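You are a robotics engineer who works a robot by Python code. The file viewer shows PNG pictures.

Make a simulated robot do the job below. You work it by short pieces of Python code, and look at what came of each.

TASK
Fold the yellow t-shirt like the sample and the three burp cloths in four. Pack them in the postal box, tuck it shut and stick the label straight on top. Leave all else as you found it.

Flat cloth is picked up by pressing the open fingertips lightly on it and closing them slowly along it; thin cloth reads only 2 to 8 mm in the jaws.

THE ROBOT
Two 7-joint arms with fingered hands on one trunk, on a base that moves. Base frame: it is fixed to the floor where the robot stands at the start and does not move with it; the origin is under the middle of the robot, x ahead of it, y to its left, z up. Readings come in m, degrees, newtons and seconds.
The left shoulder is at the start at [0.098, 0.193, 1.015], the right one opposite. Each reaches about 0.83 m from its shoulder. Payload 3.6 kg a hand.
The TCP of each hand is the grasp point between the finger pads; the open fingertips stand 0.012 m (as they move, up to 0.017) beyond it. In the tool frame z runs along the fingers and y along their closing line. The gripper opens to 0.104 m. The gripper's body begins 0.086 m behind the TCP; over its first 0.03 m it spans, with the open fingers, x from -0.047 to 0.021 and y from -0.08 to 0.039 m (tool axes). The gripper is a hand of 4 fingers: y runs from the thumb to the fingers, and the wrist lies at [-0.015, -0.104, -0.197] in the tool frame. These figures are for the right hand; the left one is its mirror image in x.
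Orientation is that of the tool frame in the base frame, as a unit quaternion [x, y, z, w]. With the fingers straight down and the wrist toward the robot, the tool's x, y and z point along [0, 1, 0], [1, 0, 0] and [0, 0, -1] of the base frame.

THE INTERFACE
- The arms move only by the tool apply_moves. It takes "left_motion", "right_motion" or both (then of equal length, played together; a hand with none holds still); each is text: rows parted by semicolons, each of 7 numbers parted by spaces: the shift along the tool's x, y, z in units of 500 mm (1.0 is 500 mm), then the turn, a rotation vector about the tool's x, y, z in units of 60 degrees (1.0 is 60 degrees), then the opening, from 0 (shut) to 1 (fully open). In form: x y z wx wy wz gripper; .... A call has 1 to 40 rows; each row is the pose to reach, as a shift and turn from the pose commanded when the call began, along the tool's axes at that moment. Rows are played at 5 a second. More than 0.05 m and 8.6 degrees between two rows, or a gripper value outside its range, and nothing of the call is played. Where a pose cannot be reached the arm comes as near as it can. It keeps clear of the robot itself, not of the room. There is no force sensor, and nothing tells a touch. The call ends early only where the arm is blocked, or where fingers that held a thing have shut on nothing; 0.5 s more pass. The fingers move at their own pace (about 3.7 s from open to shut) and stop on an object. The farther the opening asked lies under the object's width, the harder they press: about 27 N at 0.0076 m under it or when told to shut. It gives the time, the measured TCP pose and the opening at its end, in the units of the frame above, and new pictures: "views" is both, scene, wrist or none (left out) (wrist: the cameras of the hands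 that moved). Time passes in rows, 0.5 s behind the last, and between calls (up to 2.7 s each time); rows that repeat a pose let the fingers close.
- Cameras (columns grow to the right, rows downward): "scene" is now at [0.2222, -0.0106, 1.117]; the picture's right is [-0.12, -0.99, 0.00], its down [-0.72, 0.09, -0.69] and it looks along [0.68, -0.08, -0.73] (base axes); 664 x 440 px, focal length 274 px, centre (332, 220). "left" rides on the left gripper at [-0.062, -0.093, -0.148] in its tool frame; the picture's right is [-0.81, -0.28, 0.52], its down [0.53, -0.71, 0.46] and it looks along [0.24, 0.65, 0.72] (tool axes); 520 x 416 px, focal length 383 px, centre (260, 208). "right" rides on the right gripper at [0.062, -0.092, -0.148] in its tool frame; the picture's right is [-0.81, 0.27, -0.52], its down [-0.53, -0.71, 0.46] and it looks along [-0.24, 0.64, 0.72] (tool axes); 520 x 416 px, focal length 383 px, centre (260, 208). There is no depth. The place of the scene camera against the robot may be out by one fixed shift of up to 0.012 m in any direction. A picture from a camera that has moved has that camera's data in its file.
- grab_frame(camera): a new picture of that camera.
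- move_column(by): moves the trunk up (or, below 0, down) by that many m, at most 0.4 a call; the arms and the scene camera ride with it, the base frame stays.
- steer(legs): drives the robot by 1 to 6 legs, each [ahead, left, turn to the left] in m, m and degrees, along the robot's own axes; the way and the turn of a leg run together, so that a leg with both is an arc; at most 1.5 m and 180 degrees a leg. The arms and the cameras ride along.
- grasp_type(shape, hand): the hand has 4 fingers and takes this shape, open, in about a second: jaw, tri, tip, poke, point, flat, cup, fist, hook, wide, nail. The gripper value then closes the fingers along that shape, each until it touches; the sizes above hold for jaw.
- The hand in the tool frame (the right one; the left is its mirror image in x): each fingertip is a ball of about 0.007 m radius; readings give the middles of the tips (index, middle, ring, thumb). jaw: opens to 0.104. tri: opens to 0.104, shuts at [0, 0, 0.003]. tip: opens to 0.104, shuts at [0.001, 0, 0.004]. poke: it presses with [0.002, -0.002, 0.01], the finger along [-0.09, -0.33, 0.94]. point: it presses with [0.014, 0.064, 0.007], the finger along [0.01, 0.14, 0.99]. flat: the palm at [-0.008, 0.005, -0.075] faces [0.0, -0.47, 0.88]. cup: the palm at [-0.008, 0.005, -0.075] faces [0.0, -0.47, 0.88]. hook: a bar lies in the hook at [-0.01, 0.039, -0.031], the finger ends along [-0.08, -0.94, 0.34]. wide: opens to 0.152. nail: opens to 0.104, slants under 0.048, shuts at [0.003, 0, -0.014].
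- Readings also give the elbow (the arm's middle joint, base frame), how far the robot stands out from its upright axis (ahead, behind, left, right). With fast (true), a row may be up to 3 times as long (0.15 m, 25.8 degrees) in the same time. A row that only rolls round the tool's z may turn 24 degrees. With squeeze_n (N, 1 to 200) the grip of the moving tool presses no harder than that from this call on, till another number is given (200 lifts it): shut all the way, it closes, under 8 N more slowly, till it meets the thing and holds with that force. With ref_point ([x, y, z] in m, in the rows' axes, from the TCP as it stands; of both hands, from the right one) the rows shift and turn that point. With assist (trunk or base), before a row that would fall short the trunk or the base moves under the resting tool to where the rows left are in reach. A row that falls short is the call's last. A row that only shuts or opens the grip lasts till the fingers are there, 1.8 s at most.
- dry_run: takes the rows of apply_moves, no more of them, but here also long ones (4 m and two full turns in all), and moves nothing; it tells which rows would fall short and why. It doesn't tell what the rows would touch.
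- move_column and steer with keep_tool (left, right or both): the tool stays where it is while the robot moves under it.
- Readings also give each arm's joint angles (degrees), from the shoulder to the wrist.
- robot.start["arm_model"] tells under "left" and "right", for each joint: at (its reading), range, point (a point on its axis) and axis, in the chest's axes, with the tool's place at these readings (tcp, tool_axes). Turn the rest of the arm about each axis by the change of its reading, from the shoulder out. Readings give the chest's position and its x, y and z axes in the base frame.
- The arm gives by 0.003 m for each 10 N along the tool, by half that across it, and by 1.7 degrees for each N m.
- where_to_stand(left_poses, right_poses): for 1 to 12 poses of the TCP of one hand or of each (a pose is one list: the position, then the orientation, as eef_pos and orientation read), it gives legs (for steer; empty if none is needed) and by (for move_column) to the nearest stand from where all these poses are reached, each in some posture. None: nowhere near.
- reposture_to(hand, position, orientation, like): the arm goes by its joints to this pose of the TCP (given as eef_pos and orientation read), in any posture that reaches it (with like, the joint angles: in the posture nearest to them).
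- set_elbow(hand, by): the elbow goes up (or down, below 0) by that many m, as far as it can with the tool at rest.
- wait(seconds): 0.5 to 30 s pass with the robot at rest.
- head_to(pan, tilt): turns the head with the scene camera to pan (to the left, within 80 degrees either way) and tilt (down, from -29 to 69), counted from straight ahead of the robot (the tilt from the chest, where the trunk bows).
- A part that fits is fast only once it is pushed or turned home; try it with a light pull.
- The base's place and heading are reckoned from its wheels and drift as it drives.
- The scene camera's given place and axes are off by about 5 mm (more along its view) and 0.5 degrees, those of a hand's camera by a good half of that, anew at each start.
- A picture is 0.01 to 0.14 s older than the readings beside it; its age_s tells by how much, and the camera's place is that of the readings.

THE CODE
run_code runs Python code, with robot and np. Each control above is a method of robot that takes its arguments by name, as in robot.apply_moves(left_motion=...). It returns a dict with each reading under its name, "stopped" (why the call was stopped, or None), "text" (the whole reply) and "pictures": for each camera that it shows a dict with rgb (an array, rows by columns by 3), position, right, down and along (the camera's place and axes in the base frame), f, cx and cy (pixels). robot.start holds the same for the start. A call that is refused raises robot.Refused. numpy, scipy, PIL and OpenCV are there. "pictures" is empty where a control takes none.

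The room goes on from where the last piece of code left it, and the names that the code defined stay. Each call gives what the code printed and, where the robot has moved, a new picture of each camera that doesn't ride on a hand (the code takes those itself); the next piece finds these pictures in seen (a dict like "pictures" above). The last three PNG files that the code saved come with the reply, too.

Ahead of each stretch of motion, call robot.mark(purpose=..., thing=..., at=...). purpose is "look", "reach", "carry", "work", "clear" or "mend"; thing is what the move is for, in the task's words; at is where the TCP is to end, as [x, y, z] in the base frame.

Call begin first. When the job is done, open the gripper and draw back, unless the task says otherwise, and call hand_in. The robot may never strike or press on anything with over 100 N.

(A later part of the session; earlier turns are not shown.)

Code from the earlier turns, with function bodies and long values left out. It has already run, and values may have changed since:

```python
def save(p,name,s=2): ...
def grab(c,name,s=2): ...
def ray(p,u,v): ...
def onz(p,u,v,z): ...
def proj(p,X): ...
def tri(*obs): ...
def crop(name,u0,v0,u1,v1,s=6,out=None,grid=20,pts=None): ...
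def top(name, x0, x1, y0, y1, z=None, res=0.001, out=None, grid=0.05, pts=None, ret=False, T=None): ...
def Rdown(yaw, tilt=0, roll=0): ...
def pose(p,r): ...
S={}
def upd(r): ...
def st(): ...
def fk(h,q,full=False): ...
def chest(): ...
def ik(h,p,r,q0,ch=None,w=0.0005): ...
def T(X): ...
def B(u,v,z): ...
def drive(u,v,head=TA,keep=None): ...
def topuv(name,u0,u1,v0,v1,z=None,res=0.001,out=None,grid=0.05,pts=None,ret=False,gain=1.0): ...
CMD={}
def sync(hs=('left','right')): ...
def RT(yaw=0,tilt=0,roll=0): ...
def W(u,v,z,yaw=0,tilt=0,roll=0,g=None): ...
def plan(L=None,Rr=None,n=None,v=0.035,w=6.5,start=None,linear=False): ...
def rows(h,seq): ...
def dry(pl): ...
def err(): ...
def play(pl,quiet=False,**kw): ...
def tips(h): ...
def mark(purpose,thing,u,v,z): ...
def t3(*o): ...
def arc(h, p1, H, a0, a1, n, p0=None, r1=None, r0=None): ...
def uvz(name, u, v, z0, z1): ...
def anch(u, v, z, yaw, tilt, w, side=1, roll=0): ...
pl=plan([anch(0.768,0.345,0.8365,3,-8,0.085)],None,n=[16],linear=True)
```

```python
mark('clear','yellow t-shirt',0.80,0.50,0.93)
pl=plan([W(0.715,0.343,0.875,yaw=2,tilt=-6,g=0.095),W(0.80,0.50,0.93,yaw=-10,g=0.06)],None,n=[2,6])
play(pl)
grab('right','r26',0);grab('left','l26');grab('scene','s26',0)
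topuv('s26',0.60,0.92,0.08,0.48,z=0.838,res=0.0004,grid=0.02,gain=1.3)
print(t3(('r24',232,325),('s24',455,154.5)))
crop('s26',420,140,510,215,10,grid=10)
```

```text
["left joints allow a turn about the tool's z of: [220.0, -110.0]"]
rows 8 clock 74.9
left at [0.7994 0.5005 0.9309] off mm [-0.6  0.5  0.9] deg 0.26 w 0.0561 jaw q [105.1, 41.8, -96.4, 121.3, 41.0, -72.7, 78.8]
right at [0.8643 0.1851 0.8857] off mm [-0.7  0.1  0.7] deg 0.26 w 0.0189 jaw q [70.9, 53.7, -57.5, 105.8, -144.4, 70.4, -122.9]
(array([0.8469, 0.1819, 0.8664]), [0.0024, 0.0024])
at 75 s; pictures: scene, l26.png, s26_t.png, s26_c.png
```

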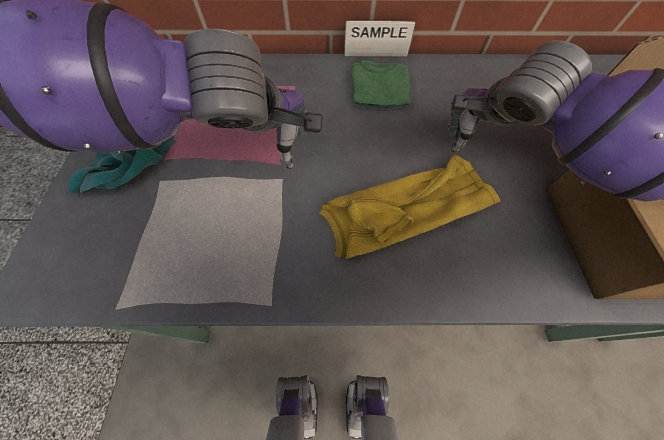

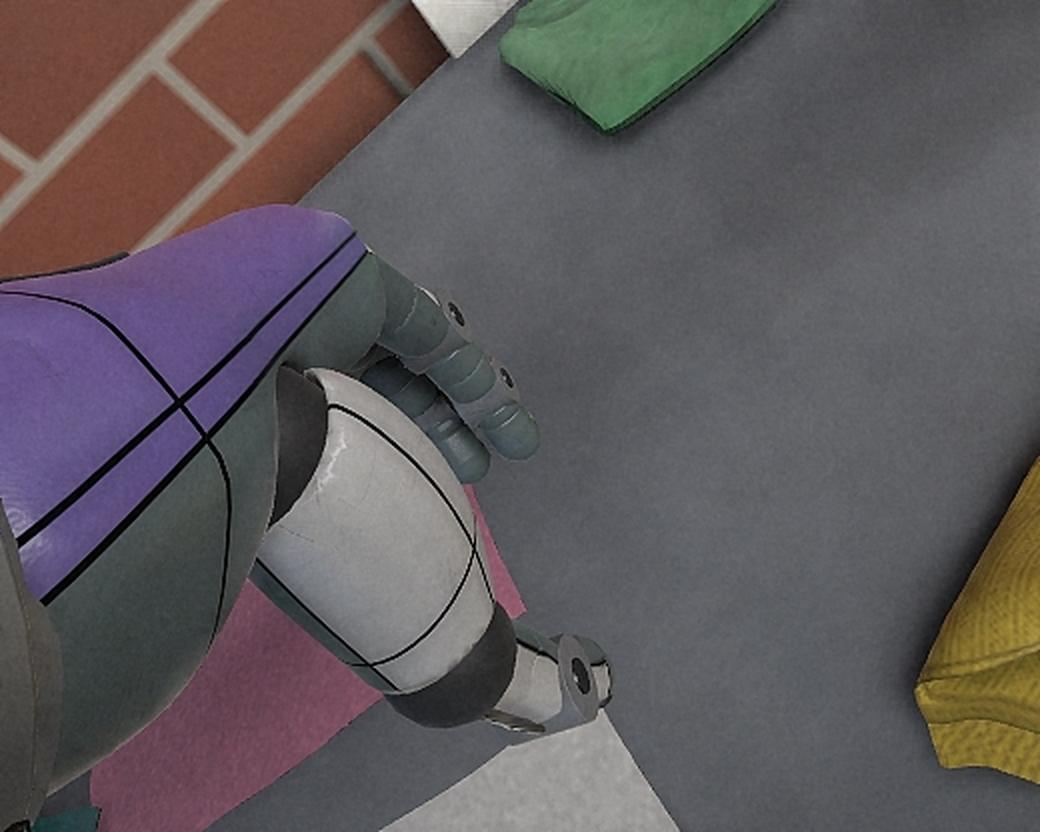

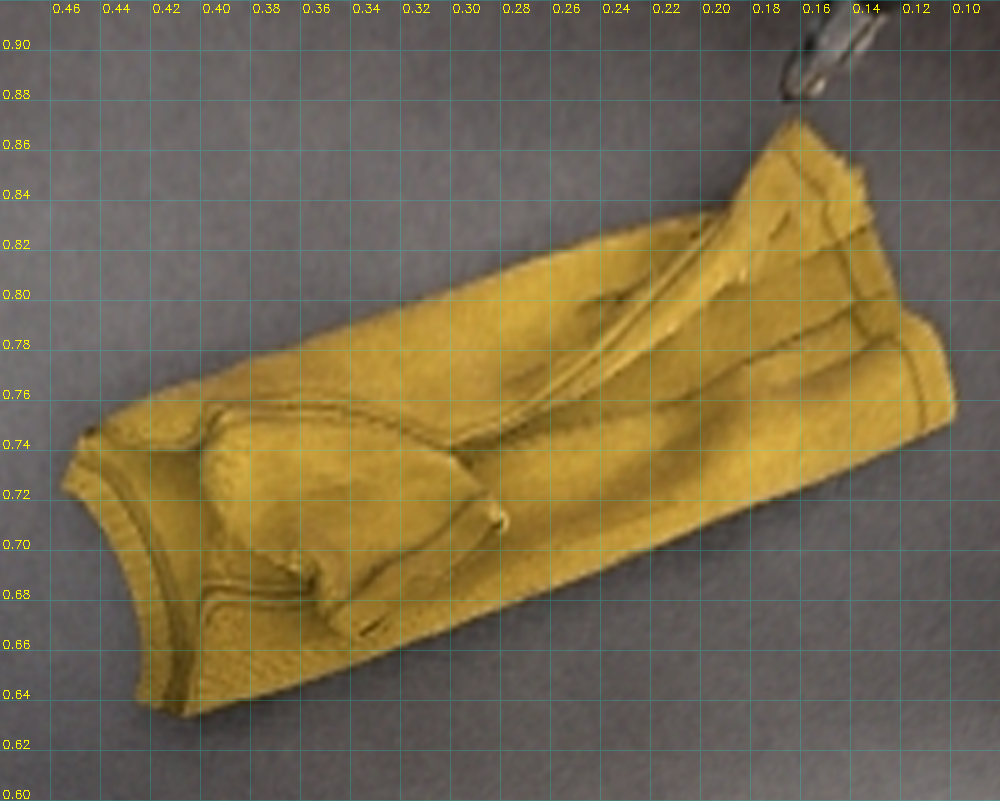

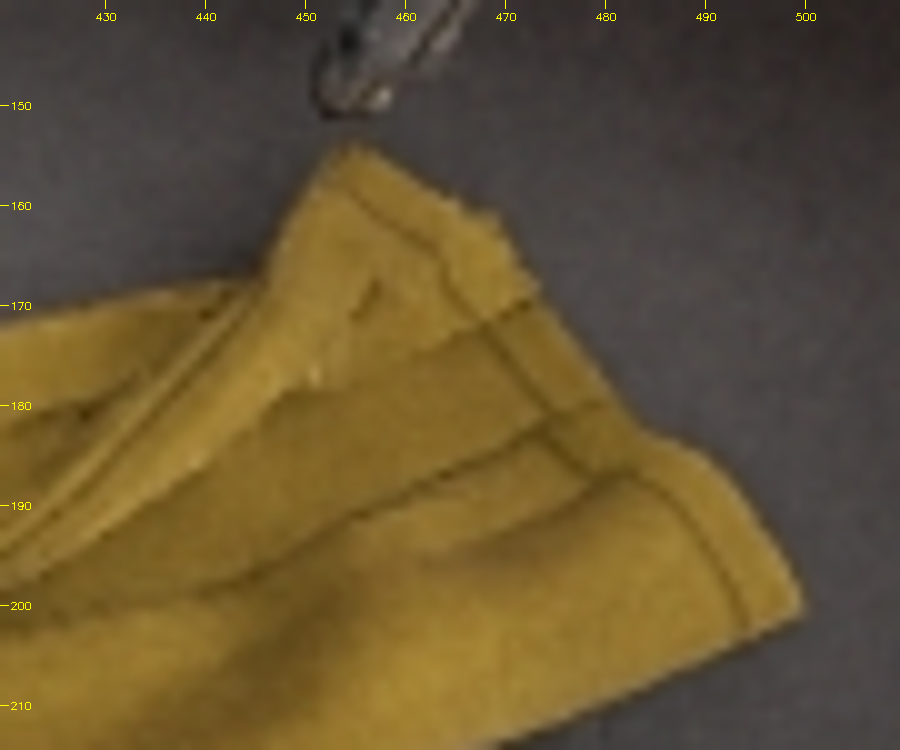

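```python
mark('mend','yellow t-shirt',0.765,0.150,0.851)
pl=plan(None,[W(0.888,0.186,0.878,yaw=-8,g=0.012),W(0.886,0.186,0.854,yaw=-8),W(0.825,0.172,0.854,yaw=-2),W(0.768,0.152,0.852,yaw=6),W(0.775,0.160,0.885,yaw=10,g=0.03)],n=[2,2,5,5,4])
play(pl)
grab('right','r27');grab('scene','s27',0)
topuv('s27',0.60,0.92,0.08,0.48,z=0.838,res=0.0004,grid=0.02,gain=1.3)
```

```text
["right joints allow a turn about the tool's z of: [330.0, -20.0]"]
rows 18 clock 78.9
left at [0.7995 0.5002 0.9308] off mm [-0.5  0.2  0.8] deg 0.28 w 0.0583 jaw q [105.0, 41.7, -96.4, 121.3, 41.0, -72.9, 78.9]
right at [0.7748 0.1605 0.8857] off mm [-0.2  0.5  0.7] deg 0.05 w 0.0278 jaw q [62.8, 74.0, -58.1, 121.6, -136.3, 52.9, -134.1]
at 79 s; pictures: scene, r27.png, s27_t.png
```

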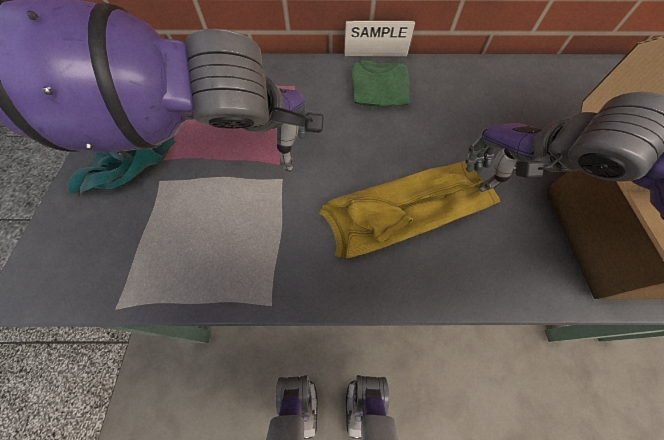

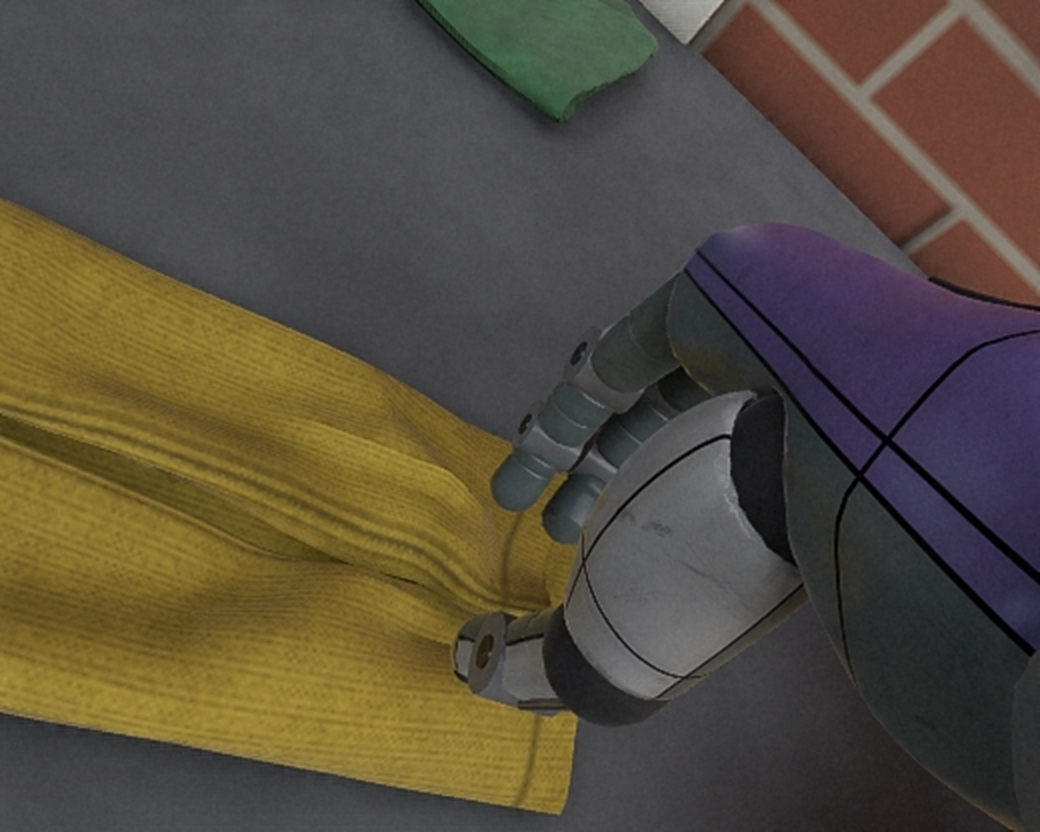

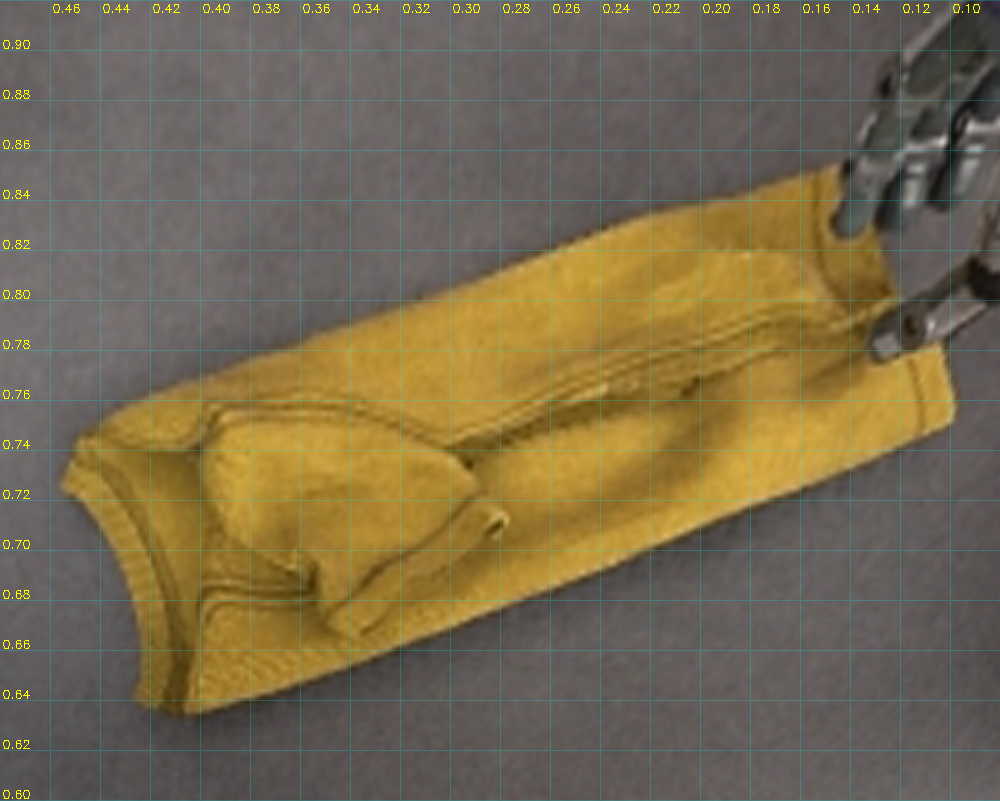

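```python
mark('mend','yellow t-shirt',0.790,0.172,0.8375)
pl=plan(None,[W(0.790,0.172,0.858,yaw=18,g=0.03),W(0.790,0.172,0.8375,yaw=19,tilt=0.5)],n=[3,3])
play(pl)
pl=plan(None,[W(0.790,0.172,0.8375,yaw=19,tilt=0.5,g=0.088)],n=[13],linear=True)
play(pl); grab('right','r28a',1)
pl=plan(None,[W(0.790,0.175,0.865,yaw=19,g=0.085),W(0.785,0.215,0.885,yaw=19,g=0.06)],n=[2,4])
play(pl)
grab('right','r28');grab('scene','s28',0)
topuv('s28',0.60,0.92,0.08,0.48,z=0.838,res=0.0004,grid=0.02,gain=1.3)
```

```text
["right joints allow a turn about the tool's z of: [340.0, -10.0]"]
rows 6 clock 80.6
left at [0.7994 0.5002 0.9309] off mm [-0.6  0.2  0.9] deg 0.28 w 0.0583 jaw q [105.0, 41.7, -96.4, 121.3, 41.0, -72.9, 78.9]
right at [0.7897 0.1717 0.8382] off mm [-0.3 -0.3  0.7] deg 0.44 w 0.0281 jaw q [61.3, 68.4, -61.2, 112.4, -134.9, 44.3, -146.5]
["right joints allow a turn about the tool's z of: [340.0, -10.0]"]
rows 13 clock 85.7
left at [0.7994 0.5002 0.9309] off mm [-0.6  0.2  0.9] deg 0.28 w 0.0583 jaw q [105.0, 41.7, -96.4, 121.3, 41.0, -72.9, 78.9]
right at [0.7896 0.1719 0.8381] off mm [-0.4 -0.1  0.6] deg 0.51 w 0.0883 jaw q [61.3, 68.4, -61.2, 112.4, -134.9, 44.2, -146.4]
["right joints allow a turn about the tool's z of: [330.0, -20.0]"]
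rows 6 clock 87.5
left at [0.7994 0.5002 0.9309] off mm [-0.6  0.2  0.9] deg 0.28 w 0.0583 jaw q [105.0, 41.7, -96.4, 121.3, 41.0, -72.9, 78.9]
right at [0.785  0.2149 0.8857] off mm [-0.  -0.1  0.7] deg 0.28 w 0.0633 jaw q [65.6, 66.0, -59.1, 120.7, -135.1, 55.9, -141.7]
at 87 s; pictures: scene, r28a.png, r28.png, s28_t.png
```

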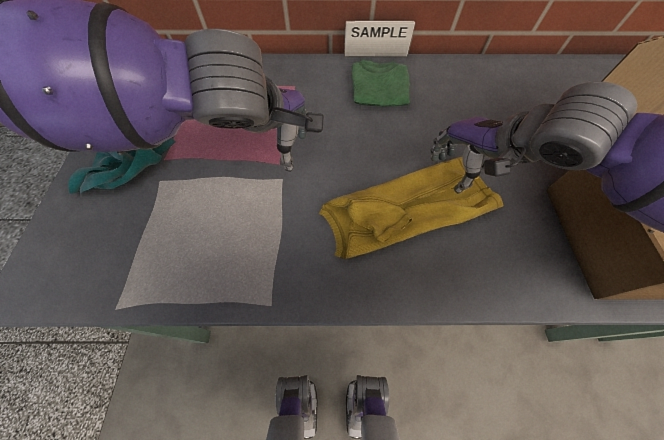

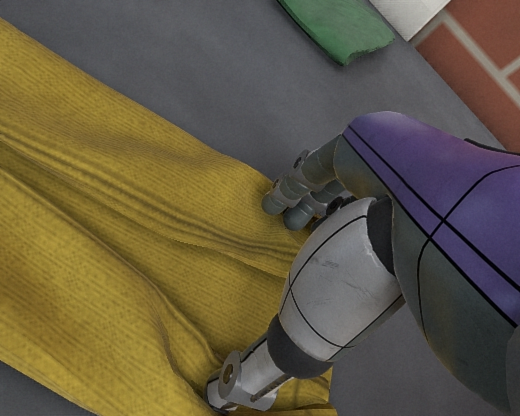

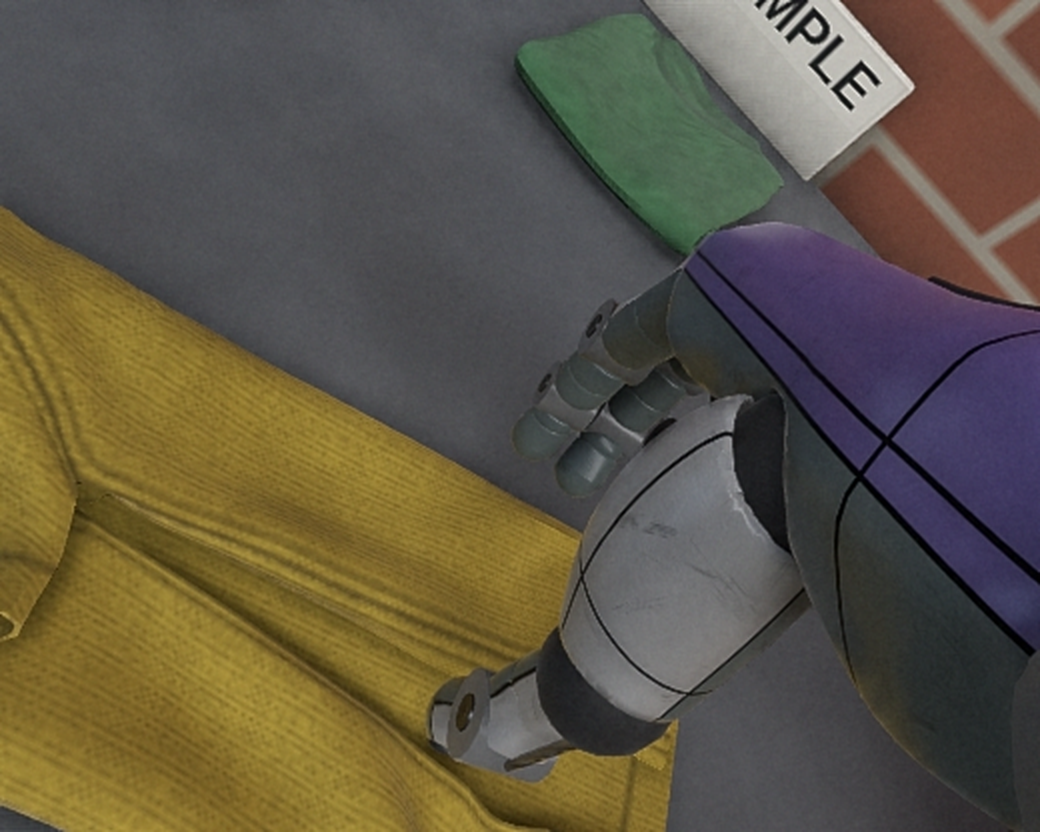

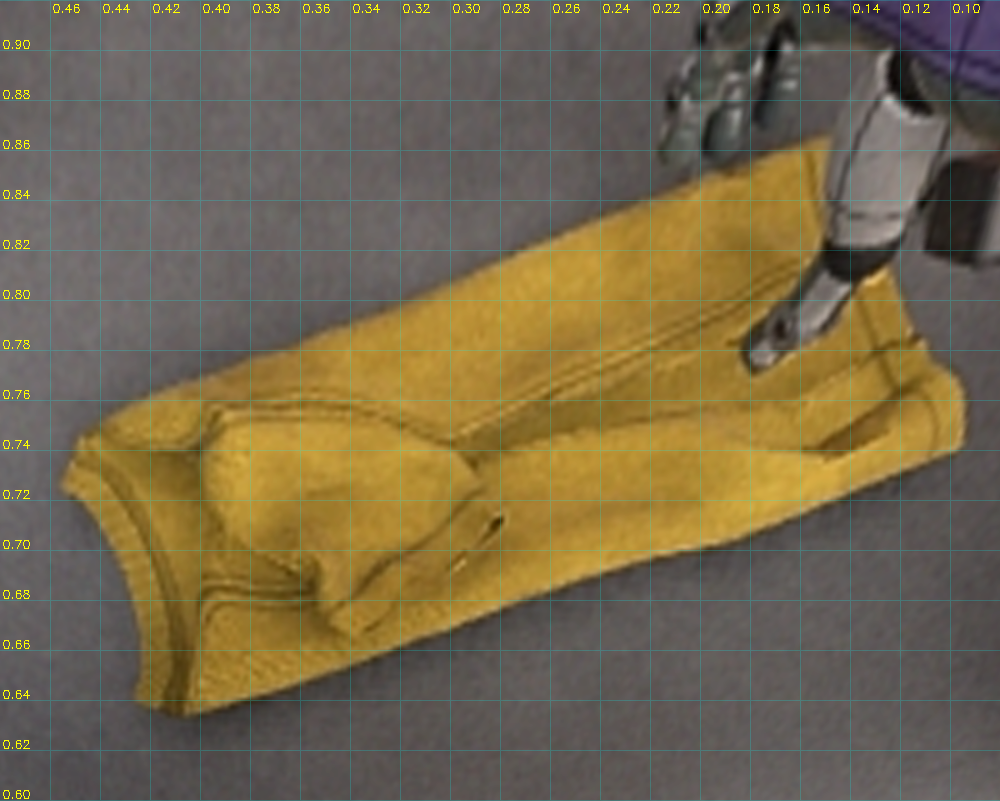

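```python
mark('mend','yellow t-shirt',0.743,0.272,0.8375)
pl=plan(None,[W(0.743,0.272,0.865,yaw=19,g=0.05),W(0.743,0.272,0.8375,yaw=19,tilt=0.5)],n=[4,3])
play(pl)
pl=plan(None,[W(0.743,0.272,0.8375,yaw=19,tilt=0.5,g=0.094)],n=[10],linear=True)
play(pl); grab('right','r29a',1)
pl=plan(None,[W(0.743,0.274,0.868,yaw=19,g=0.094),W(0.765,0.300,0.895,yaw=15,g=0.066)],n=[2,5])
play(pl)
grab('right','r29');grab('scene','s29',0)
topuv('s29',0.60,0.92,0.08,0.48,z=0.838,res=0.0004,grid=0.02,gain=1.3)
```

```text
["right joints allow a turn about the tool's z of: [320.0, -30.0]"]
rows 7 clock 89.2
left at [0.7994 0.5001 0.9309] off mm [-0.6  0.1  0.9] deg 0.28 w 0.0583 jaw q [105.0, 41.7, -96.4, 121.3, 41.0, -72.9, 78.9]
right at [0.7428 0.2721 0.8382] off mm [-0.2  0.1  0.7] deg 0.37 w 0.0499 jaw q [58.1, 59.0, -62.9, 125.8, -152.3, 60.4, -130.1]
["right joints allow a turn about the tool's z of: [320.0, -30.0]"]
rows 10 clock 93.2
left at [0.7994 0.5002 0.9309] off mm [-0.6  0.2  0.9] deg 0.28 w 0.0583 jaw q [105.0, 41.7, -96.4, 121.3, 41.0, -72.9, 78.9]
right at [0.7428 0.2719 0.8384] off mm [-0.2 -0.1  0.9] deg 0.37 w 0.094 jaw q [58.1, 59.0, -62.8, 125.9, -152.4, 60.4, -130.1]
["right joints allow a turn about the tool's z of: [50.0, -30.0]"]
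rows 7 clock 95.1
left at [0.7995 0.5001 0.9309] off mm [-0.5  0.1  0.9] deg 0.28 w 0.0583 jaw q [105.0, 41.7, -96.4, 121.3, 41.0, -72.9, 78.9]
right at [0.7649 0.2998 0.8957] off mm [-0.1 -0.2  0.7] deg 0.17 w 0.0708 jaw q [66.4, 52.5, -60.2, 127.8, -146.5, 74.5, -127.5]
at 95 s; pictures: scene, r29a.png, r29.png, s29_t.png
```

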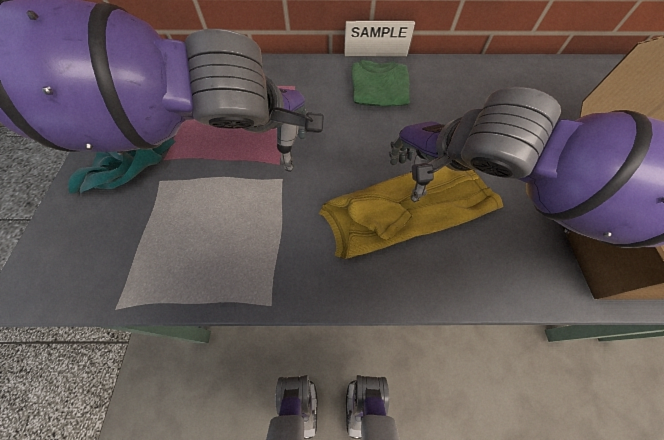

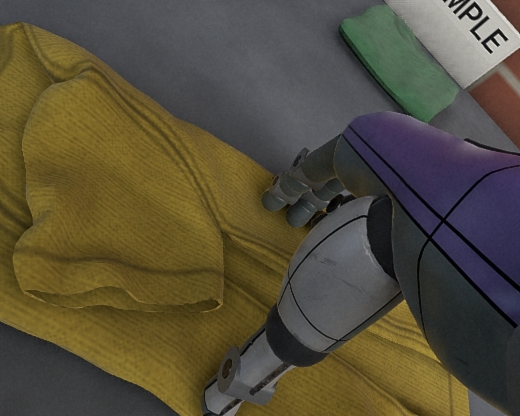

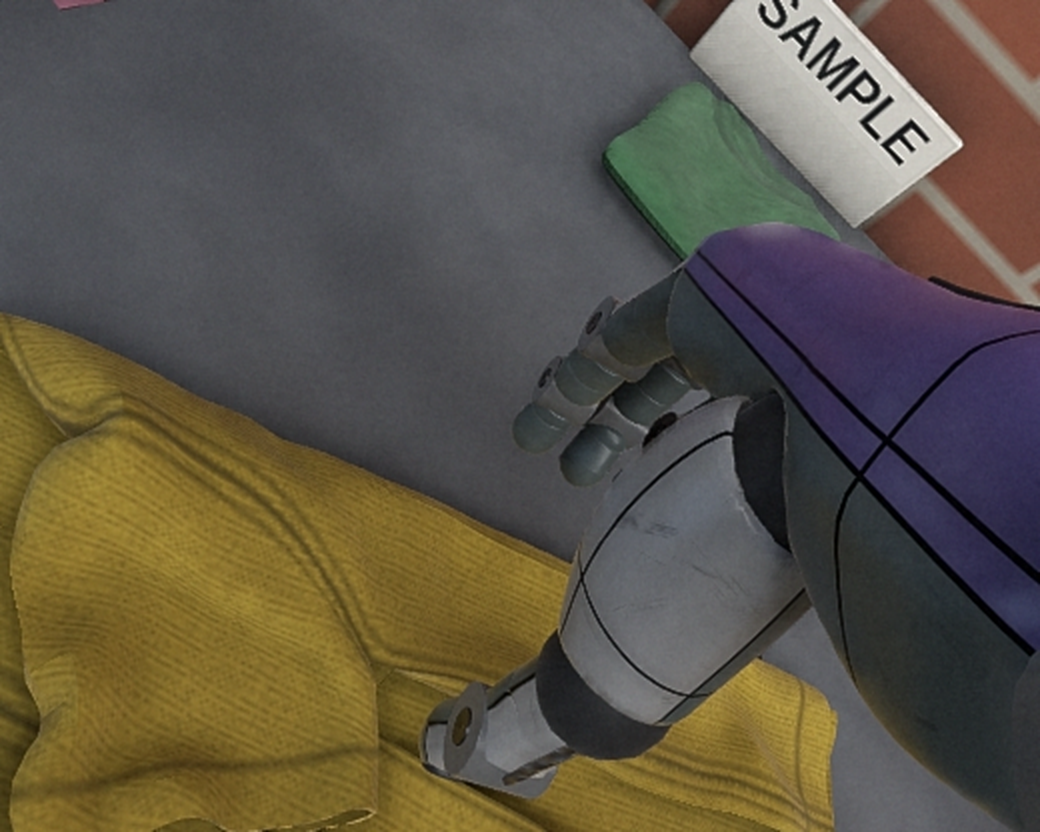

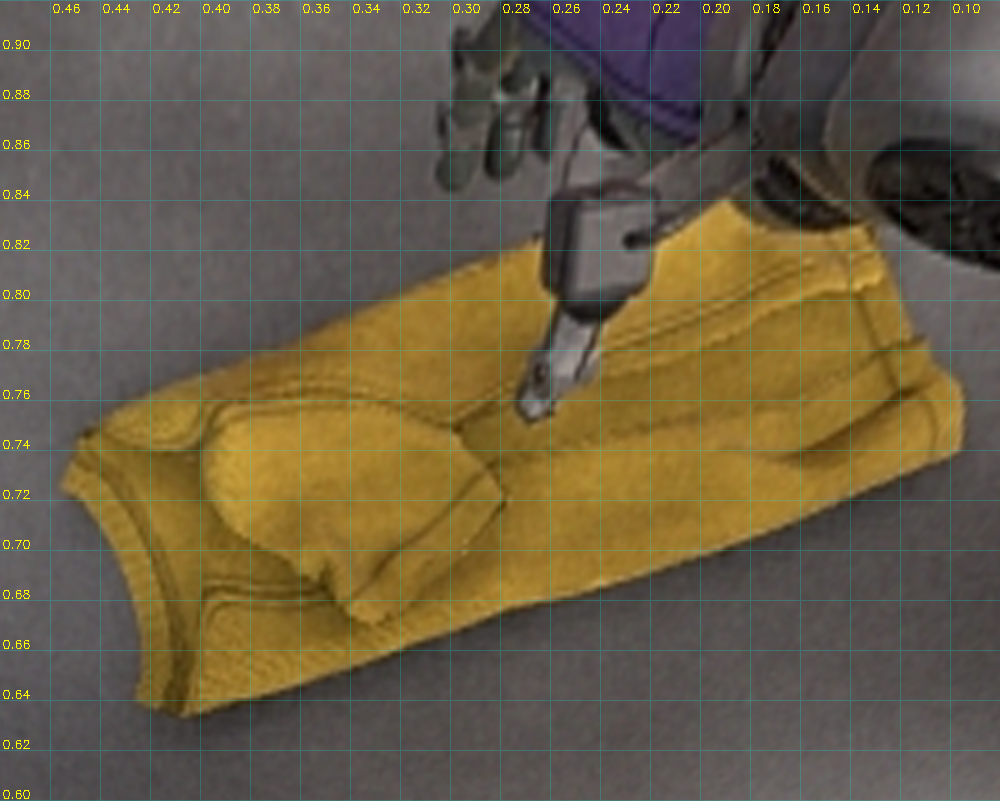

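```python
mark('mend','yellow t-shirt',0.704,0.374,0.8385)
pl=plan(None,[W(0.706,0.372,0.875,yaw=12,g=0.034),W(0.704,0.374,0.8382,yaw=12,tilt=2,g=0.028)],n=[7,4])
dry(pl); play(pl)
pl=plan(None,[W(0.704,0.374,0.8382,yaw=12,tilt=1.5,g=0.088)],n=[13],linear=True)
play(pl); grab('right','r30a',1)
mark('clear','yellow t-shirt',0.87,0.24,0.91)
pl=plan(None,[W(0.706,0.374,0.872,yaw=12,g=0.088),W(0.86,0.25,0.91,yaw=0,g=0.05)],n=[2,8])
play(pl)
grab('right','r30',0);grab('scene','s30',0)
topuv('s30',0.60,0.92,0.08,0.48,z=0.838,res=0.0004,grid=0.02,gain=1.3)
```

```text
right 11 every row is in reach
right fingertips at the last pose, as now bent (base frame): [[0.688, 0.48, 0.836], [0.692, 0.464, 0.836], [0.698, 0.449, 0.84], [0.61, 0.446, 0.834]]
["right joints allow a turn about the tool's z of: [90.0, -70.0]"]
rows 11 clock 97.9
left at [0.7994 0.4997 0.9306] off mm [-0.6 -0.3  0.6] deg 0.28 w 0.0583 jaw q [105.1, 41.7, -96.4, 121.3, 41.0, -72.9, 78.9]
right at [0.7038 0.3739 0.8386] off mm [-0.2 -0.1  0.4] deg 0.27 w 0.0271 jaw q [98.2, 38.9, -114.7, 131.1, -163.7, 75.8, -81.2]
["right joints allow a turn about the tool's z of: [90.0, -60.0]"]
rows 13 clock 103.4
left at [0.7995 0.4999 0.9305] off mm [-0.5 -0.1  0.5] deg 0.28 w 0.0583 jaw q [105.1, 41.7, -96.4, 121.3, 41.0, -72.9, 78.9]
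right at [0.7039 0.3741 0.8387] off mm [-0.1  0.1  0.5] deg 0.39 w 0.0882 jaw q [98.2, 38.9, -114.5, 131.1, -163.5, 75.9, -81.4]
["right joints allow a turn about the tool's z of: [310.0, -40.0]"]
rows 10 clock 106.5
left at [0.7995 0.5    0.9305] off mm [-0.5 -0.   0.5] deg 0.28 w 0.0583 jaw q [105.3, 41.7, -96.3, 121.4, 41.1, -73.0, 78.9]
right at [0.8595 0.2501 0.9102] off mm [-0.5  0.1  0.2] deg 0.11 w 0.0493 jaw q [112.3, 51.2, -106.9, 109.8, -135.1, 58.7, -104.4]
at 107 s; pictures: scene, r30a.png, s30_t.png
```

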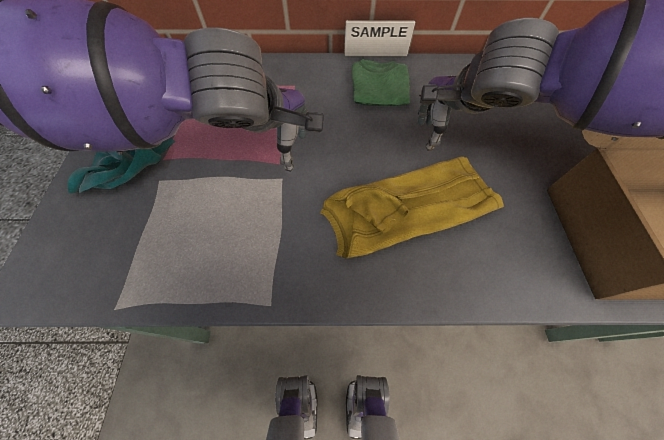

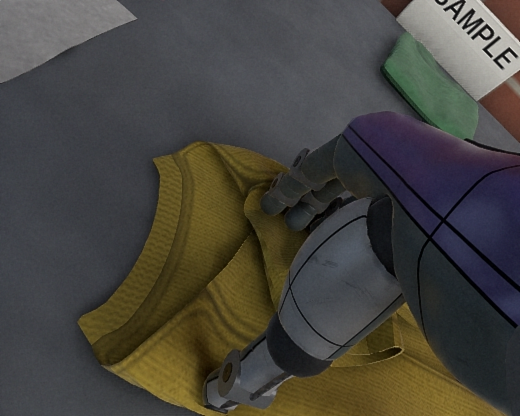

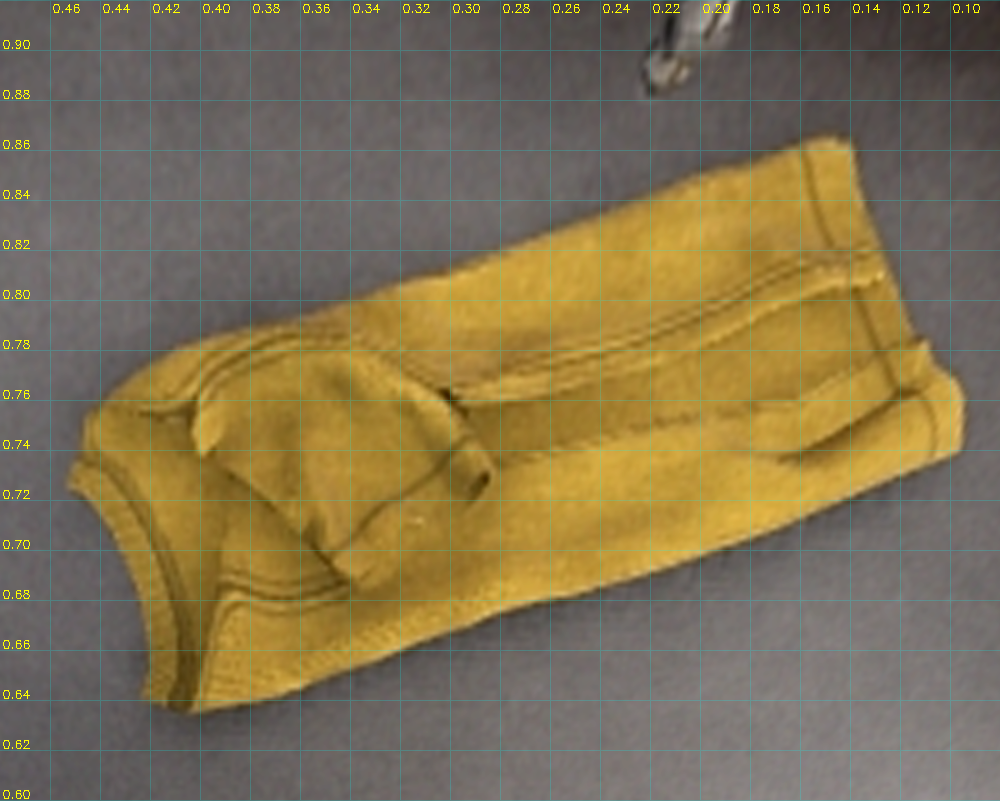

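```python
hem=np.array([0.8055,0.117]); av=np.array([0.346,-0.938]); YA=np.degrees(np.arctan2(av[1],av[0])); print(YA)
def onax(s,off=0): return hem-av*s+off*np.array([-av[1],av[0]])
g0=onax(0.028,-0.004)
Lw=[W(0.79,0.33,0.93,yaw=-45,g=0.04),W(*g0,0.875,yaw=YA,g=0.032),W(*g0,0.832,yaw=YA),W(*onax(0.16),0.94,yaw=YA),W(*onax(0.283),0.862,yaw=YA)]
pl=plan(Lw,None)
old=dict(CMD)
r=robot.dry_run(left_motion=rows('left',pl['left']),right_motion=rows('right',plan(None,[W(0.70,0.16,0.99),W(0.58,0.06,1.04,yaw=10),None],n=[4,4,len(pl['left'])-8])['right'])); print(r['text'])
q=S['left_joint angles']
for w in Lw:
    q,e=ik('left',w[0],w[1],q); print(np.round(q),round(e,4))
```

```text
-69.7524984915624
right hand would fall short: row 4, 5, 6, 7, 8, 9, 10, 11, 12, 13, 14, 15, 16, 17, 18, 19, 20, 21, 22, 23, 24 (row 4: joint 4 at its end (1 is at the shoulder); short by 0.005 m and 0.0 degrees; the last pose is in reach with the trunk moved by -0.05 m; with assist the robot looks for a place from which the rows are in reach)
left fingertips at the last pose, as now bent (base frame): [[0.664, 0.434, 0.858], [0.679, 0.442, 0.858], [0.694, 0.449, 0.861], [0.636, 0.502, 0.859]]
right fingertips at the last pose, as now bent (base frame): [[0.595, 0.149, 1.037], [0.6, 0.133, 1.037], [0.606, 0.118, 1.04], [0.536, 0.124, 1.038]]
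[107.  19. -96. 104.  53. -57.  51.] 0.0
[ 95. -17. -91.  53.  72. -46.   1.] 0.0
[ 91. -19. -92.  45.  72. -42.  -4.] 0.0
[100.  11. -87.  97.  65. -56.  19.] 0.0
[ 90.  33. -93. 115.  54. -49.  19.] 0.0
at 107 s; pictures: scene
```

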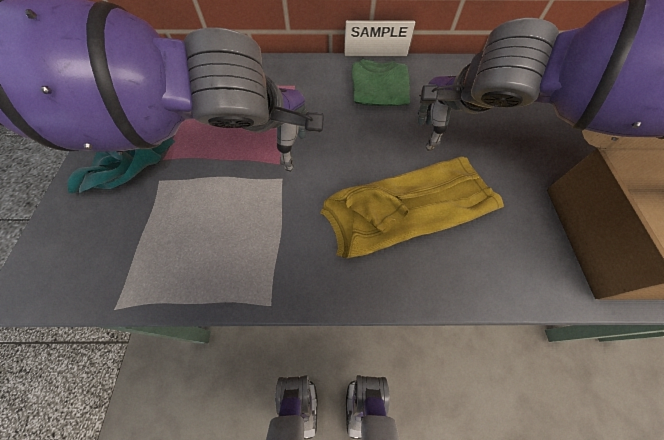

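```python
mark('reach','yellow t-shirt',*g0,0.868)
pl=plan([W(0.80,0.48,0.93,yaw=-20,g=0.05),W(0.80,0.40,0.93,yaw=-42,g=0.04),W(0.795,0.28,0.92,yaw=-62,g=0.033),W(*g0,0.868,yaw=YA,g=0.032)],
        [W(0.735,0.16,0.95,yaw=5),W(0.68,0.06,1.01,yaw=8),W(0.65,-0.03,1.04,yaw=10),None],n=[5,4,4,6])
r=robot.dry_run(left_motion=rows('left',pl['left']),right_motion=rows('right',pl['right'])); print(r['text'])
if 'every row is in reach' in r['text']:
    play(pl); print(tips('left'))
    grab('left','l31');grab('scene','s31',0)
    topuv('l31',0.70,0.92,0.06,0.30,z=0.830,res=0.0003,grid=0.02,gain=1.3,pts=tips('left'))
```

```text
right hand would fall short: row 11, 12, 13, 14, 15, 16, 17, 18, 19 (row 11: joint 7 at its end (1 is at the shoulder); short by 0.016 m and 0.0 degrees; another posture of the arm reaches the last pose; with assist the robot looks for a place from which the rows are in reach)
left fingertips at the last pose, as now bent (base frame): [[0.779, 0.206, 0.864], [0.794, 0.214, 0.864], [0.808, 0.221, 0.867], [0.75, 0.274, 0.865]]
right fingertips at the last pose, as now bent (base frame): [[0.676, 0.068, 1.037], [0.681, 0.052, 1.037], [0.687, 0.037, 1.04], [0.617, 0.044, 1.038]]
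at 107 s; pictures: scene
```

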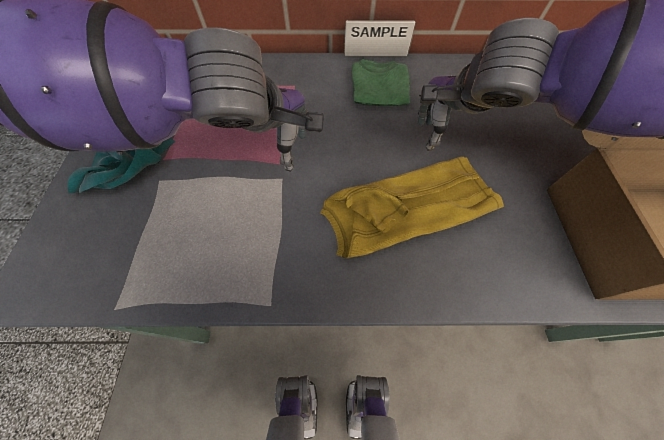

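```python
def ok(pl,show=True):
    N=len(next(iter(pl.values()))); k=max(1,int(np.ceil(N/40)))
    r=robot.dry_run(**{h+'_motion':rows(h,s[::-1][::k][::-1]) for h,s in pl.items()})
    good='every row is in reach' in r['text'] and 'fall short' not in r['text']
    if show and not good: print('\n'.join(l for l in r['text'].split('\n') if 'fingertips at' not in l))
    return good
pl=plan([W(0.80,0.48,0.93,yaw=-20,g=0.05),W(0.80,0.40,0.93,yaw=-42,g=0.04),W(0.795,0.28,0.92,yaw=-62,g=0.033),W(*g0,0.868,yaw=YA,g=0.032)],
        [W(0.735,0.16,0.95,yaw=-8),W(0.68,0.04,1.01,yaw=-22),W(0.64,-0.06,1.03,yaw=-35),None],n=[5,4,4,6])
if ok(pl):
    play(pl); print(tips('left'))
    grab('left','l31');grab('scene','s31',0)
    topuv('l31',0.70,0.92,0.06,0.30,z=0.830,res=0.0003,grid=0.02,gain=1.3,pts=tips('left'))
```

```text
["left joints allow a turn about the tool's z of: [20.0, -40.0]", "right joints allow a turn about the tool's z of: [60.0, -30.0]"]
rows 19 clock 111.0
left at [0.7909 0.1423 0.8688] off mm [-1.2  0.4  0.8] deg 0.19 w 0.034 jaw q [94.9, -17.1, -91.9, 52.2, 71.9, -44.8, 1.8]
right at [ 0.6383 -0.0586  1.0305] off mm [-1.7  1.4  0.5] deg 0.17 w 0.0493 jaw q [126.3, 117.4, -94.3, 131.0, -117.9, 74.1, -129.1]
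[[0.7938 0.1175 0.8642]
 [0.8099 0.1247 0.8653]
 [0.8244 0.1292 0.8675]
 [0.7828 0.1647 0.8662]]
at 111 s; pictures: scene, l31.png, l31_t.png
```

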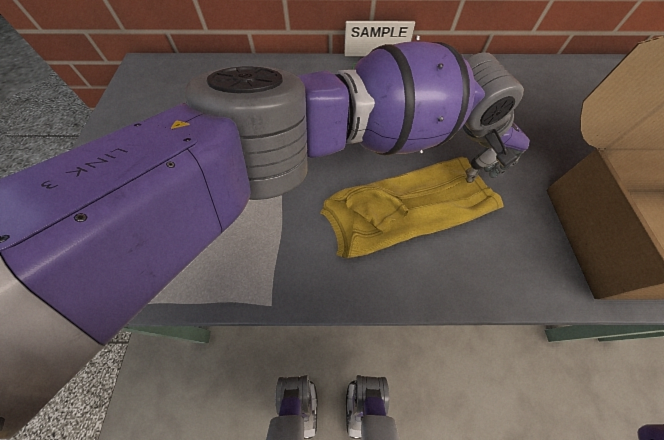

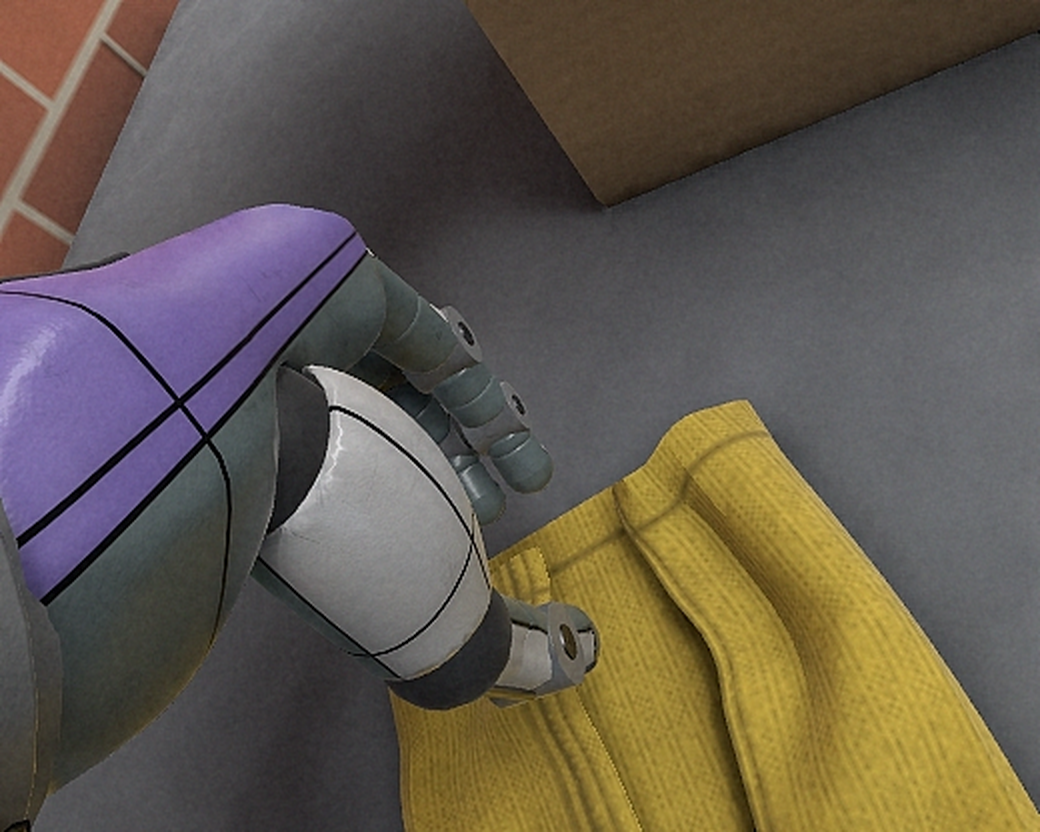

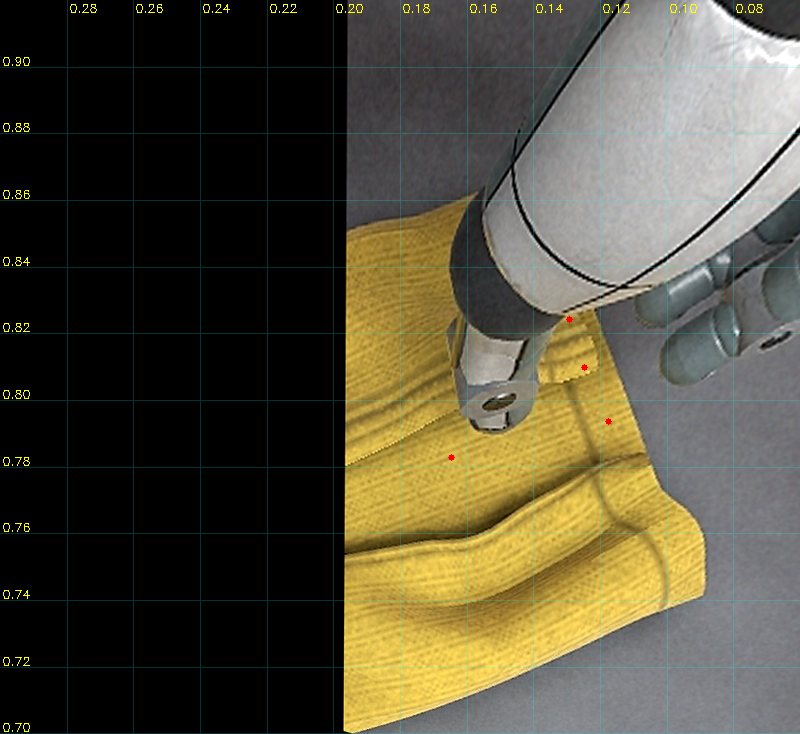

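```python
g1=onax(0.029,-0.003); g2=onax(0.040,-0.003)
mark('reach','yellow t-shirt',*g2,0.832)
pl=plan([W(*g1,0.845,yaw=YA,tilt=2,g=0.033),W(*g1,0.832,yaw=YA,tilt=2)],None,n=[2,3])
play(pl); print(tips('left'))
pl=plan([W(*g2,0.832,yaw=YA,tilt=2,g=0.0)],None,n=[8],linear=True)
play(pl,squeeze_n=9); print(S['left_fingertips']); grab('left','l32a',1)
mark('work','yellow t-shirt',*onax(0.055,-0.003),0.868)
pl=plan([W(*onax(0.055,-0.003),0.868,yaw=YA,tilt=2)],None,n=[4])
play(pl); print(S['left_fingertips'])
grab('left','l32');grab('scene','s32',2)
```

```text
["left joints allow a turn about the tool's z of: [0.0, -50.0]"]
rows 5 clock 112.4
left at [0.7927 0.1431 0.8338] off mm [ 0.1 -0.   1.8] deg 0.11 w 0.0343 jaw q [90.2, -17.4, -92.3, 48.4, 70.7, -39.8, -2.0]
right at [ 0.6381 -0.0594  1.0307] off mm [-1.9  0.6  0.7] deg 0.25 w 0.0493 jaw q [126.3, 117.4, -94.3, 130.9, -117.9, 74.1, -129.3]
[[0.7951 0.1189 0.8304]
 [0.81   0.1258 0.832 ]
 [0.8263 0.1301 0.8332]
 [0.7846 0.1655 0.8305]]
["left joints allow a turn about the tool's z of: [20.0, -50.0]"]
rows 8 clock 114.4
left at [0.7884 0.1528 0.8331] off mm [-0.4 -0.7  1.1] deg 0.11 w 0.015 jaw q [90.4, -14.4, -93.0, 53.6, 68.4, -40.0, 1.6]
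right at [ 0.6382 -0.0596  1.0306] off mm [-1.8  0.4  0.6] deg 0.25 w 0.0493 jaw q [126.3, 117.4, -94.3, 130.9, -117.9, 74.1, -129.3]
[[-0.0065, 0.0116, 0.0016], [0.0108, 0.013, 0.0017], [0.0274, 0.0113, 0.0009], [-0.0013, -0.0052, -0.0003]]
["left joints allow a turn about the tool's z of: [40.0, -60.0]"]
rows 4 clock 115.7
left at [0.7834 0.168  0.868 ] off mm [-0.3  0.5  0. ] deg 0.2 w 0.0123 jaw q [95.3, -9.1, -93.5, 64.9, 67.4, -43.2, 9.1]
right at [ 0.6383 -0.0596  1.0305] off mm [-1.7  0.4  0.5] deg 0.32 w 0.0493 jaw q [126.4, 117.4, -94.1, 130.9, -117.8, 74.2, -129.3]
[[-0.0061, 0.0097, 0.002], [0.0109, 0.0097, 0.0026], [0.0267, 0.0087, 0.0012], [-0.001, -0.004, -0.0004]]
at 116 s; pictures: scene, l32a.png, l32.png, s32.png
```

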